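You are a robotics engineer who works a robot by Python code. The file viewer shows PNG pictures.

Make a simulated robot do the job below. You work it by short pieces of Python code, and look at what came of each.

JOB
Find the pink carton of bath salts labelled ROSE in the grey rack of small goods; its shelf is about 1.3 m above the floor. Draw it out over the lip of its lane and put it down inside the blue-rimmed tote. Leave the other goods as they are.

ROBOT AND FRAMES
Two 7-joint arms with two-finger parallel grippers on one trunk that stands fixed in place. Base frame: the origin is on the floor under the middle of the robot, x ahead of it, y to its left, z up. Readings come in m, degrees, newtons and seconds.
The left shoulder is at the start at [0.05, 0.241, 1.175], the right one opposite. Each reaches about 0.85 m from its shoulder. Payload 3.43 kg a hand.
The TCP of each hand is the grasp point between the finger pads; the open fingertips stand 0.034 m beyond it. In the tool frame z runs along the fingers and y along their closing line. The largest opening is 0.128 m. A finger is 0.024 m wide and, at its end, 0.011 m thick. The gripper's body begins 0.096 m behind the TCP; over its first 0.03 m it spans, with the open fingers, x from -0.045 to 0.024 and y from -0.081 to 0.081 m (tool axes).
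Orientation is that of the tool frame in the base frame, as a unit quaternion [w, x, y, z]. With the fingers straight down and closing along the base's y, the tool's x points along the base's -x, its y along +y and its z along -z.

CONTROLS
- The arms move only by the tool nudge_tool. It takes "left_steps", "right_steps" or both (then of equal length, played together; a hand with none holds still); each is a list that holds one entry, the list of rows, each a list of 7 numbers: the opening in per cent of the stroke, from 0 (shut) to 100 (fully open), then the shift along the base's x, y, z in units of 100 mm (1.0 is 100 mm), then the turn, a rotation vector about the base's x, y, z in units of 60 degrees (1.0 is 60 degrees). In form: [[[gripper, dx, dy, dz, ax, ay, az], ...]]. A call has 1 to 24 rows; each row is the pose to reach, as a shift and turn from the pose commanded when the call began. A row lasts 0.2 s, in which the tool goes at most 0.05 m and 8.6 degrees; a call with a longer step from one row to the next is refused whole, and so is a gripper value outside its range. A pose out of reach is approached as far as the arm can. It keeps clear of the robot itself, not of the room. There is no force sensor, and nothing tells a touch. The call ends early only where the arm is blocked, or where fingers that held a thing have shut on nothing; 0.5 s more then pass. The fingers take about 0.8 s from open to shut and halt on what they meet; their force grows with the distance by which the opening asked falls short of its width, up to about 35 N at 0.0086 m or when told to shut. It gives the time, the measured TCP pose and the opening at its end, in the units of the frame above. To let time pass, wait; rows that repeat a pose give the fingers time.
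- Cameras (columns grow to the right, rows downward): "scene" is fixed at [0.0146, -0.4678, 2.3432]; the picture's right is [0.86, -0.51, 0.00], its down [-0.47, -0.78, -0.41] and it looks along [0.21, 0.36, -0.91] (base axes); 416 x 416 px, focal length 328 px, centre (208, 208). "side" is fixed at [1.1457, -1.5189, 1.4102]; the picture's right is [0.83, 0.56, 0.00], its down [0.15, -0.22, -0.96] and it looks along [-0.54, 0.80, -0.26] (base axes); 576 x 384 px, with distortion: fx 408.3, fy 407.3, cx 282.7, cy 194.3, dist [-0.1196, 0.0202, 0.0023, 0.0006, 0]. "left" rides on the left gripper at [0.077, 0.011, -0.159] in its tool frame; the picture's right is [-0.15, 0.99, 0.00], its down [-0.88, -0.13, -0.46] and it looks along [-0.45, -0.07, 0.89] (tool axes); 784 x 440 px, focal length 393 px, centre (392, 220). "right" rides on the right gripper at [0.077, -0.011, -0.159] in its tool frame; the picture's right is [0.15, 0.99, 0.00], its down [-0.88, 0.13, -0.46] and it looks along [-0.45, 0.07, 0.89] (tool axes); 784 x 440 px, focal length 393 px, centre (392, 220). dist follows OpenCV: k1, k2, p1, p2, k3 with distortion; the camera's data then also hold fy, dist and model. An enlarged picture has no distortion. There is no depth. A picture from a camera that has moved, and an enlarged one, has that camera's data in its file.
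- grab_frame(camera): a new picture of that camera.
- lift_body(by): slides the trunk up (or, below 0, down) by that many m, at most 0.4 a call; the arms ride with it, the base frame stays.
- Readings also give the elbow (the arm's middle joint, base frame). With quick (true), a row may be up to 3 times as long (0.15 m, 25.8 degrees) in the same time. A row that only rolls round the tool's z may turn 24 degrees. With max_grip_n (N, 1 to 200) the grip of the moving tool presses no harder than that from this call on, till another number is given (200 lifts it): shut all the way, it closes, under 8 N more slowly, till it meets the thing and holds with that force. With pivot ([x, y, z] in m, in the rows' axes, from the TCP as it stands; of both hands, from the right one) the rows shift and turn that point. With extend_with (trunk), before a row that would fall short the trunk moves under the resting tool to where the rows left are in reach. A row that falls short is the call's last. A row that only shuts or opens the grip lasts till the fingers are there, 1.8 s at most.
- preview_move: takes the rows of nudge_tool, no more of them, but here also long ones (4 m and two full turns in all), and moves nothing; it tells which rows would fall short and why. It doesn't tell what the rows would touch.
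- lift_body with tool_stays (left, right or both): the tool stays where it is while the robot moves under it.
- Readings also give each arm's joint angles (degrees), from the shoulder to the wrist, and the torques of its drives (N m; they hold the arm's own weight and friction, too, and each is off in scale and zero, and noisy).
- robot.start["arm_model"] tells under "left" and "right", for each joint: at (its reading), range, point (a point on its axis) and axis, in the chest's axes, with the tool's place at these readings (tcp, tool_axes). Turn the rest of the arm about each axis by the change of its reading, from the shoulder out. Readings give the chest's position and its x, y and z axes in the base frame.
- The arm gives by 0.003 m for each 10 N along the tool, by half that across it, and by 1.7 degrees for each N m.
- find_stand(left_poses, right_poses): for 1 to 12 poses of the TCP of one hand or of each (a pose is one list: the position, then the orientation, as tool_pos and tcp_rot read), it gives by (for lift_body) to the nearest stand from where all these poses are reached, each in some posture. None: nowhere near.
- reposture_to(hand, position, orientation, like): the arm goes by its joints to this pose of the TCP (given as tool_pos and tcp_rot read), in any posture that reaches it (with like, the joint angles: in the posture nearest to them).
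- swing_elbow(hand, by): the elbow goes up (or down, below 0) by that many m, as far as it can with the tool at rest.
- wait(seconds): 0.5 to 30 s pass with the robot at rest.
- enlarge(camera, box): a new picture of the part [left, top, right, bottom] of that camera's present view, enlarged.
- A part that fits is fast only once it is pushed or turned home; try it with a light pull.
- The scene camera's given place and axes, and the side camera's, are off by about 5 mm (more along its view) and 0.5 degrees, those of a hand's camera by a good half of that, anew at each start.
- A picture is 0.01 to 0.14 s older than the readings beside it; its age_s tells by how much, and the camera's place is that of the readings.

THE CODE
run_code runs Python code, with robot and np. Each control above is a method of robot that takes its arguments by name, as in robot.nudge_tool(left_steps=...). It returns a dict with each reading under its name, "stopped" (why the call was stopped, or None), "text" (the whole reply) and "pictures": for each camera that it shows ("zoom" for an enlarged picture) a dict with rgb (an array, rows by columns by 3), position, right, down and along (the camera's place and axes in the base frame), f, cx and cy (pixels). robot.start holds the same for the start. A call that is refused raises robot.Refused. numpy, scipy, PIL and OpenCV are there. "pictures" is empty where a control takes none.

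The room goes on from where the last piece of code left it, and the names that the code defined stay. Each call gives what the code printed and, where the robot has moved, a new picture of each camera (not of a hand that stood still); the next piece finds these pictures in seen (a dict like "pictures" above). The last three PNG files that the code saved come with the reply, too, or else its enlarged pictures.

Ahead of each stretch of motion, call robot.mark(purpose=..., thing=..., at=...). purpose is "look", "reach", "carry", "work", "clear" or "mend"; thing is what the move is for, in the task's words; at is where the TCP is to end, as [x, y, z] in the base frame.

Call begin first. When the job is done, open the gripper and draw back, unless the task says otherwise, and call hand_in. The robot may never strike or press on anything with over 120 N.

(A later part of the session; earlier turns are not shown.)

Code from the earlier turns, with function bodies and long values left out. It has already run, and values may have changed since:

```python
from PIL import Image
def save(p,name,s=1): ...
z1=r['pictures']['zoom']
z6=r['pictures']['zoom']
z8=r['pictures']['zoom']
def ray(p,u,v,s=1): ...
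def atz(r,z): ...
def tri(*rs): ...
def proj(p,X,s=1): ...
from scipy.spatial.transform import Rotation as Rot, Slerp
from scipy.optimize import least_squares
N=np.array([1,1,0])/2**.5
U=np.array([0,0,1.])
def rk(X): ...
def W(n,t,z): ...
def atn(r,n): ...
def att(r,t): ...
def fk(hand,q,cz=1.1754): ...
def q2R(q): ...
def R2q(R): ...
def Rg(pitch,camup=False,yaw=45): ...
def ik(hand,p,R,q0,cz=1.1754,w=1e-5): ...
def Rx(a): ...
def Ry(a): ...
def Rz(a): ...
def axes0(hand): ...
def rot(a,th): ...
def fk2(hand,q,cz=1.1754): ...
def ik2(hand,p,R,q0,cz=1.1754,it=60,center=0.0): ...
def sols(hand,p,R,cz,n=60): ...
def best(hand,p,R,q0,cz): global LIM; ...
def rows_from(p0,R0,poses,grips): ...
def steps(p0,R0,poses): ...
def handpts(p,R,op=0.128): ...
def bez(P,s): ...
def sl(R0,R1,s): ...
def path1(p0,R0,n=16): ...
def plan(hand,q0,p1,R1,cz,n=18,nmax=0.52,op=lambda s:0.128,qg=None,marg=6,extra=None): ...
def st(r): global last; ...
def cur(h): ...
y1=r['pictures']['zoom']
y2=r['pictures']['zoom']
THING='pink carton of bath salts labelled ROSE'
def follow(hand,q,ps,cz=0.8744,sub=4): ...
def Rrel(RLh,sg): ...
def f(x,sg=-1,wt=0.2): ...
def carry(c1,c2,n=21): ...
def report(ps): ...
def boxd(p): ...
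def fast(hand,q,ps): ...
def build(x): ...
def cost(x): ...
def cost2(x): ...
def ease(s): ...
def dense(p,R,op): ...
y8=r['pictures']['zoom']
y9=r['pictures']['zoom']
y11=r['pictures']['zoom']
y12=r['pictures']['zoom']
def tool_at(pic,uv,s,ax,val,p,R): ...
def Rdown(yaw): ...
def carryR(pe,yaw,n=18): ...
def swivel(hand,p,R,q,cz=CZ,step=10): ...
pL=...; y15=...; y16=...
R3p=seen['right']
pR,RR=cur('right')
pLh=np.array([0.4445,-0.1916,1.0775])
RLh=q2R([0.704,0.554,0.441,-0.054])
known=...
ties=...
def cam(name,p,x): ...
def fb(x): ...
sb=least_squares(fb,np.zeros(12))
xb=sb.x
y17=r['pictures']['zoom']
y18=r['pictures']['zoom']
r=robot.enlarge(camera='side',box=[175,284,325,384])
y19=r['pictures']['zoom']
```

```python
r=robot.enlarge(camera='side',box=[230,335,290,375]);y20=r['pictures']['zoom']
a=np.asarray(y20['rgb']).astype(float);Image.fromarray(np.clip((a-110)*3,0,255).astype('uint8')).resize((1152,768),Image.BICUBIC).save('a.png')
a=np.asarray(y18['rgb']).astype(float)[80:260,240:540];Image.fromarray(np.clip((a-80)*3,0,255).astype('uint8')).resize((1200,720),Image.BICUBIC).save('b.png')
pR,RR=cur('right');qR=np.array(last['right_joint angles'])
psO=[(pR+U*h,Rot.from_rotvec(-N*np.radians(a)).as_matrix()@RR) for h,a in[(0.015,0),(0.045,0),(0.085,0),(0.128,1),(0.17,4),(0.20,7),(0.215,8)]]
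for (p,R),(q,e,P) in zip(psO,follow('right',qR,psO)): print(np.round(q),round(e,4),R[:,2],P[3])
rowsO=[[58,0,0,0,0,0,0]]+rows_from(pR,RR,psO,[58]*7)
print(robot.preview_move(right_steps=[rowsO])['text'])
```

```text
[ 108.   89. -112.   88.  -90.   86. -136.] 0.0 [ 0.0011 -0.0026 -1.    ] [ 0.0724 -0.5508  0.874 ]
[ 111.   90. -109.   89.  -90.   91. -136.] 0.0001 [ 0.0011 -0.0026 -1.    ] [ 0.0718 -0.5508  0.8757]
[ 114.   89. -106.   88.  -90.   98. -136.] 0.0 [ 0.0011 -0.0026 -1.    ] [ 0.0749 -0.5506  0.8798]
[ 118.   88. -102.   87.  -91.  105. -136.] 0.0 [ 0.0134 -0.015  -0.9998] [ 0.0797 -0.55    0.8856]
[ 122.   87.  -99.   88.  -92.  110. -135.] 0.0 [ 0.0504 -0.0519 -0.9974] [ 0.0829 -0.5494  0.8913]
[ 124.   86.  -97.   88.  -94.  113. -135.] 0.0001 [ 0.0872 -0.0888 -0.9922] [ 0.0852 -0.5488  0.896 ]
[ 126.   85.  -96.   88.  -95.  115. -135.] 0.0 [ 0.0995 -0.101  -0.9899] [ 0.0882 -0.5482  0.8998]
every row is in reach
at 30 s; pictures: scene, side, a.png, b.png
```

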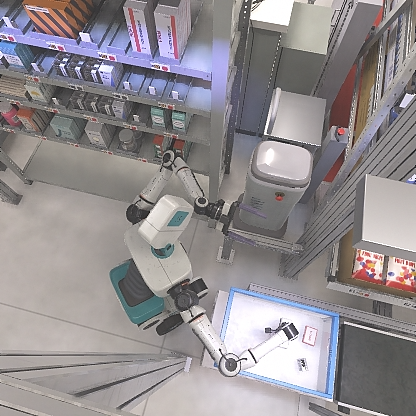

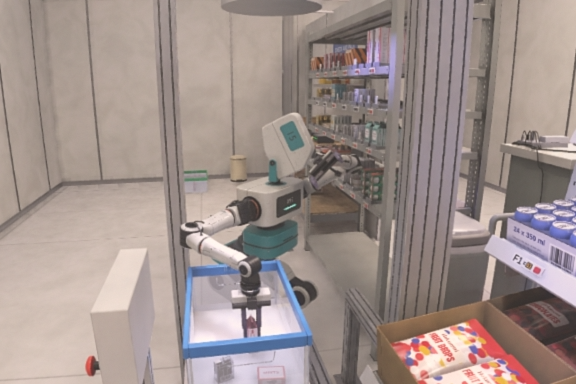

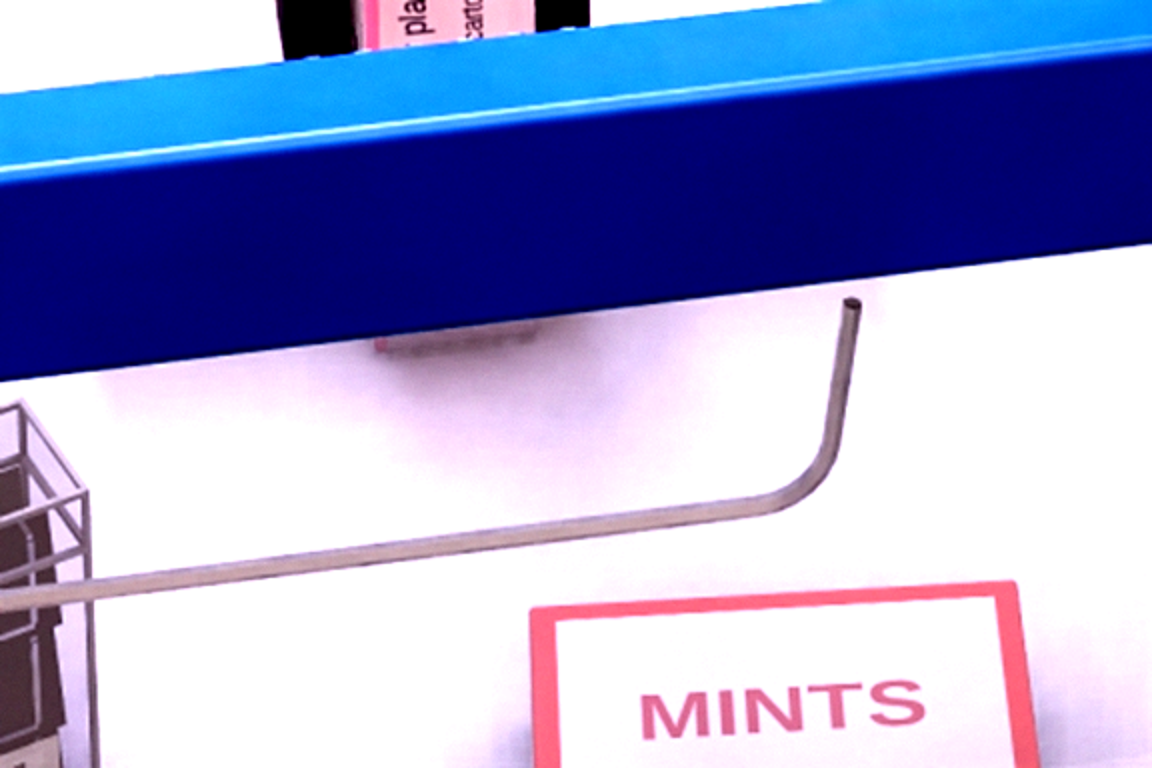

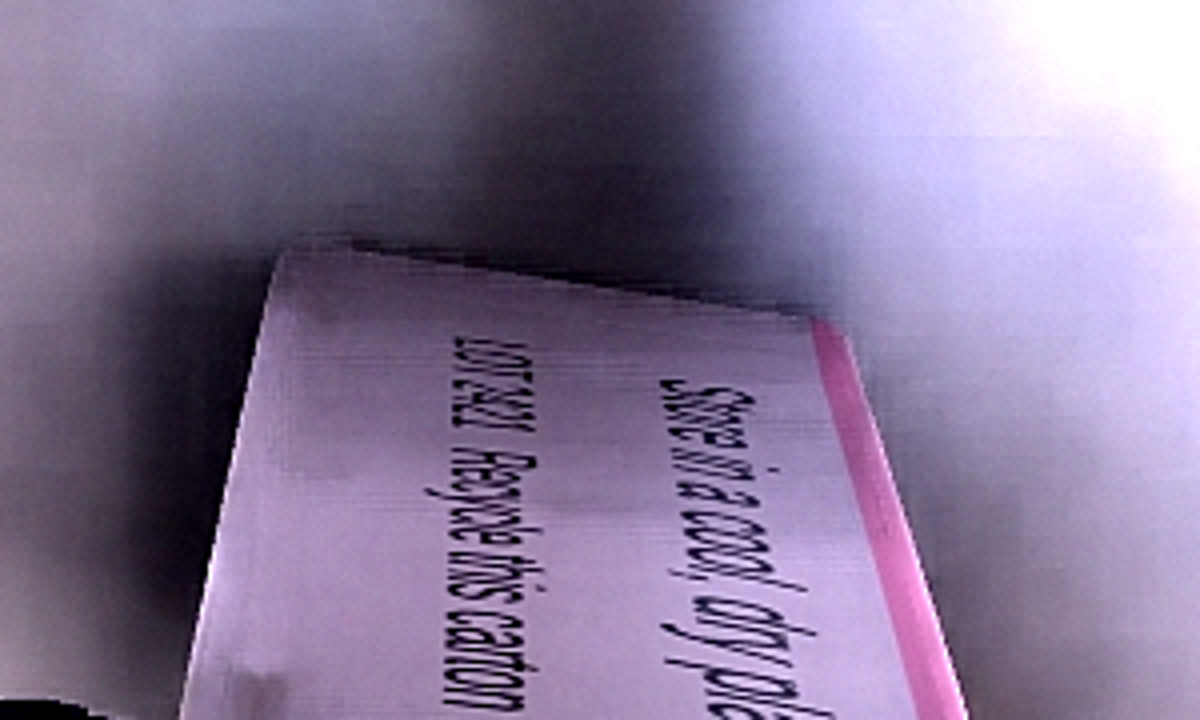

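```python
psO=[(pR+U*h,Rot.from_rotvec(-N*np.radians(a)).as_matrix()@RR) for h,a in[(0.015,0),(0.045,0),(0.085,0),(0.128,2),(0.165,5),(0.19,7),(0.20,8)]]
robot.mark(purpose='clear',thing=THING,at=[float(v) for v in psO[-1][0]])
r=robot.nudge_tool(right_steps=[[[58,0,0,0,0,0,0]]+rows_from(pR,RR,psO,[58]*7)]);st(r)
r=robot.enlarge(camera='side',box=[175,284,325,384]);y21=r['pictures']['zoom'];save(y21,'a.png',2.5)
r=robot.enlarge(camera='scene',box=[0,0,240,200]);y22=r['pictures']['zoom']
Image.fromarray(np.hstack([z1['rgb'],y22['rgb']]).astype('uint8')).resize((1664,832),Image.LANCZOS).save('b.png')
r=robot.enlarge(camera='side',box=[290,60,400,220]);save(r['pictures']['zoom'],'c.png',2)
```

```text
stopped None
clock 32.6
left_tool_pos [0.4219, -0.1587, 1.0885]
left_tcp_rot [0.705, 0.553, 0.442, -0.053]
left_opening 0.122
left_joint angles [120.2, 20.3, -77.7, 110.3, -133.8, 41.5, -151.9]
left_joint torques [12.05, 1.48, 7.68, -5.84, -0.47, -0.3, 0.06]
left_elbow [0.3051, 0.3281, 1.0292]
right_tool_pos [0.37, -0.5778, 0.8029]
right_tcp_rot [0.066, 0.382, 0.921, -0.028]
right_opening 0.0739
right_joint angles [119.4, 86.8, -90.9, 90.0, -95.0, 112.9, -134.3]
right_joint torques [6.82, -8.66, 3.85, -1.69, -0.01, 0.06, 0.07]
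right_elbow [0.0818, -0.5507, 0.8908]
chest position [0.0004, 0.0009, 0.8747]
left rack coords [0.1861 0.4105 1.0885] elbow n 0.448
at 33 s; pictures: scene, right, side, a.png, b.png, c.png
```

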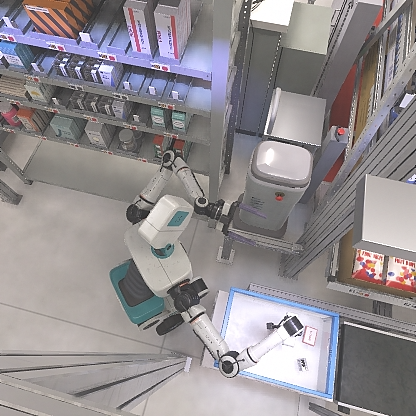

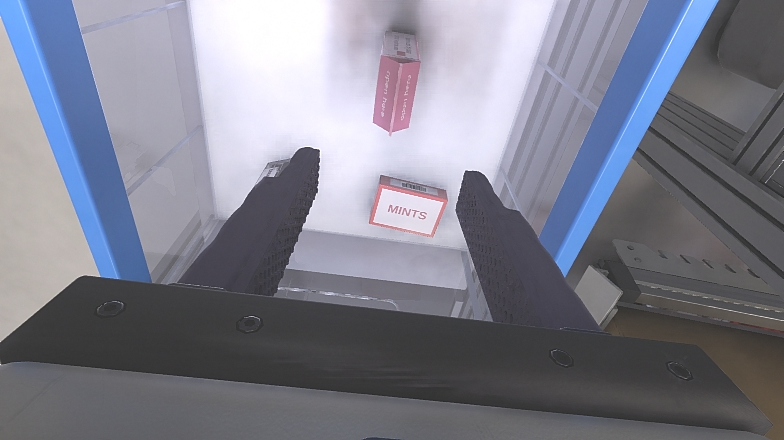

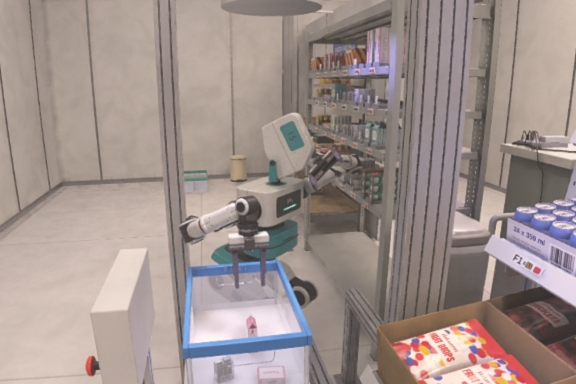

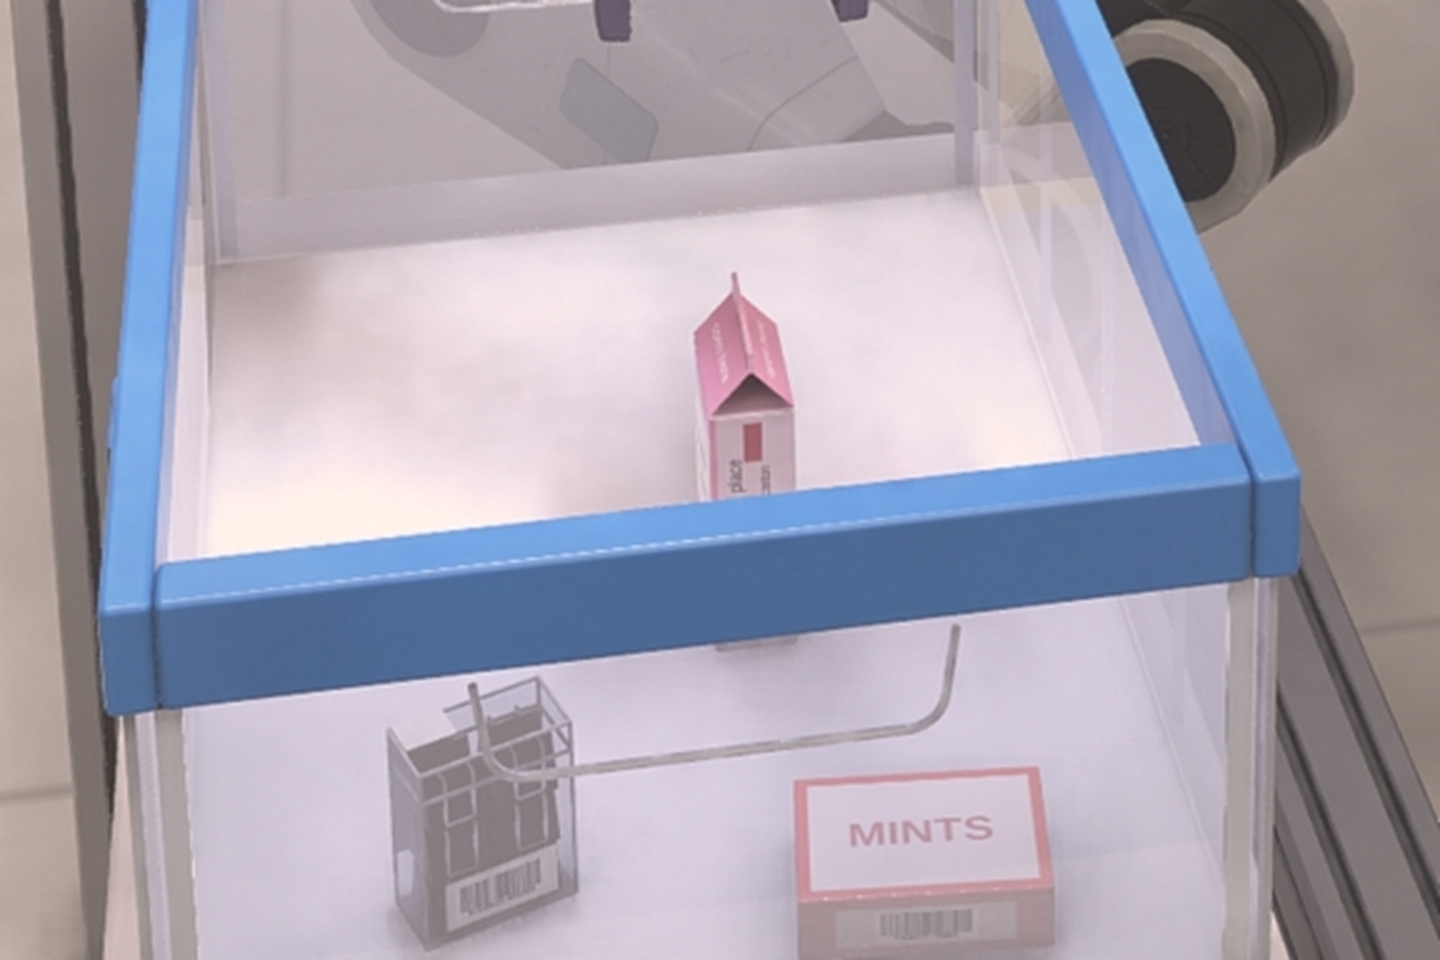

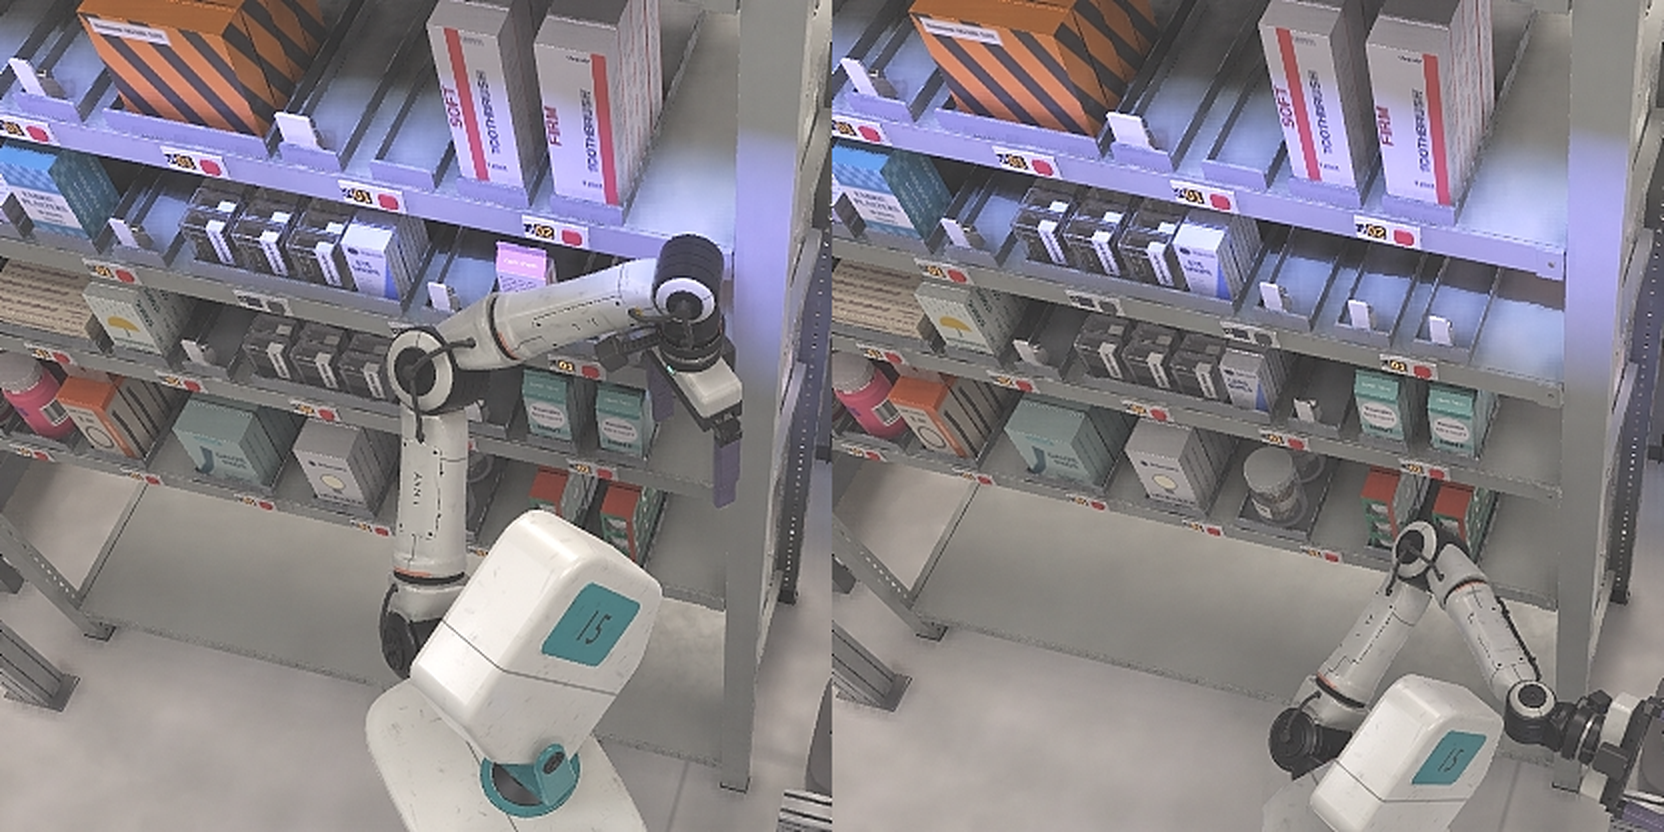

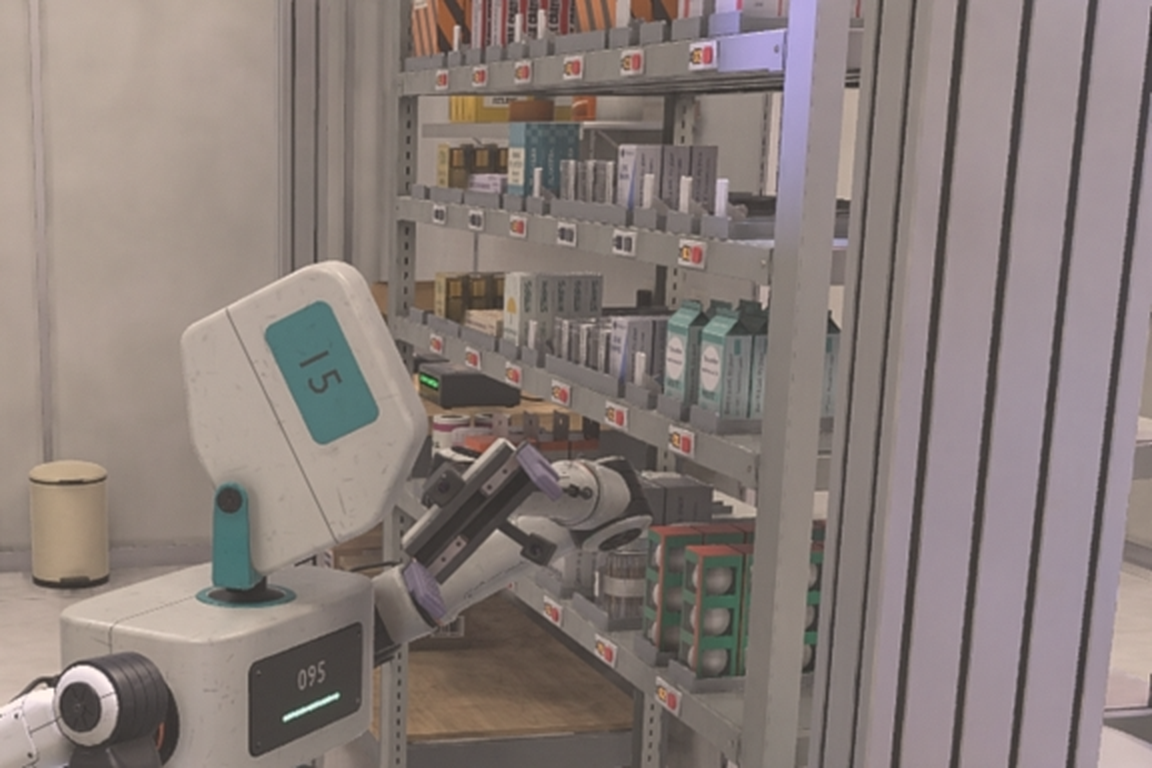

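Request:
hand_in()

```text
Handed in.
```

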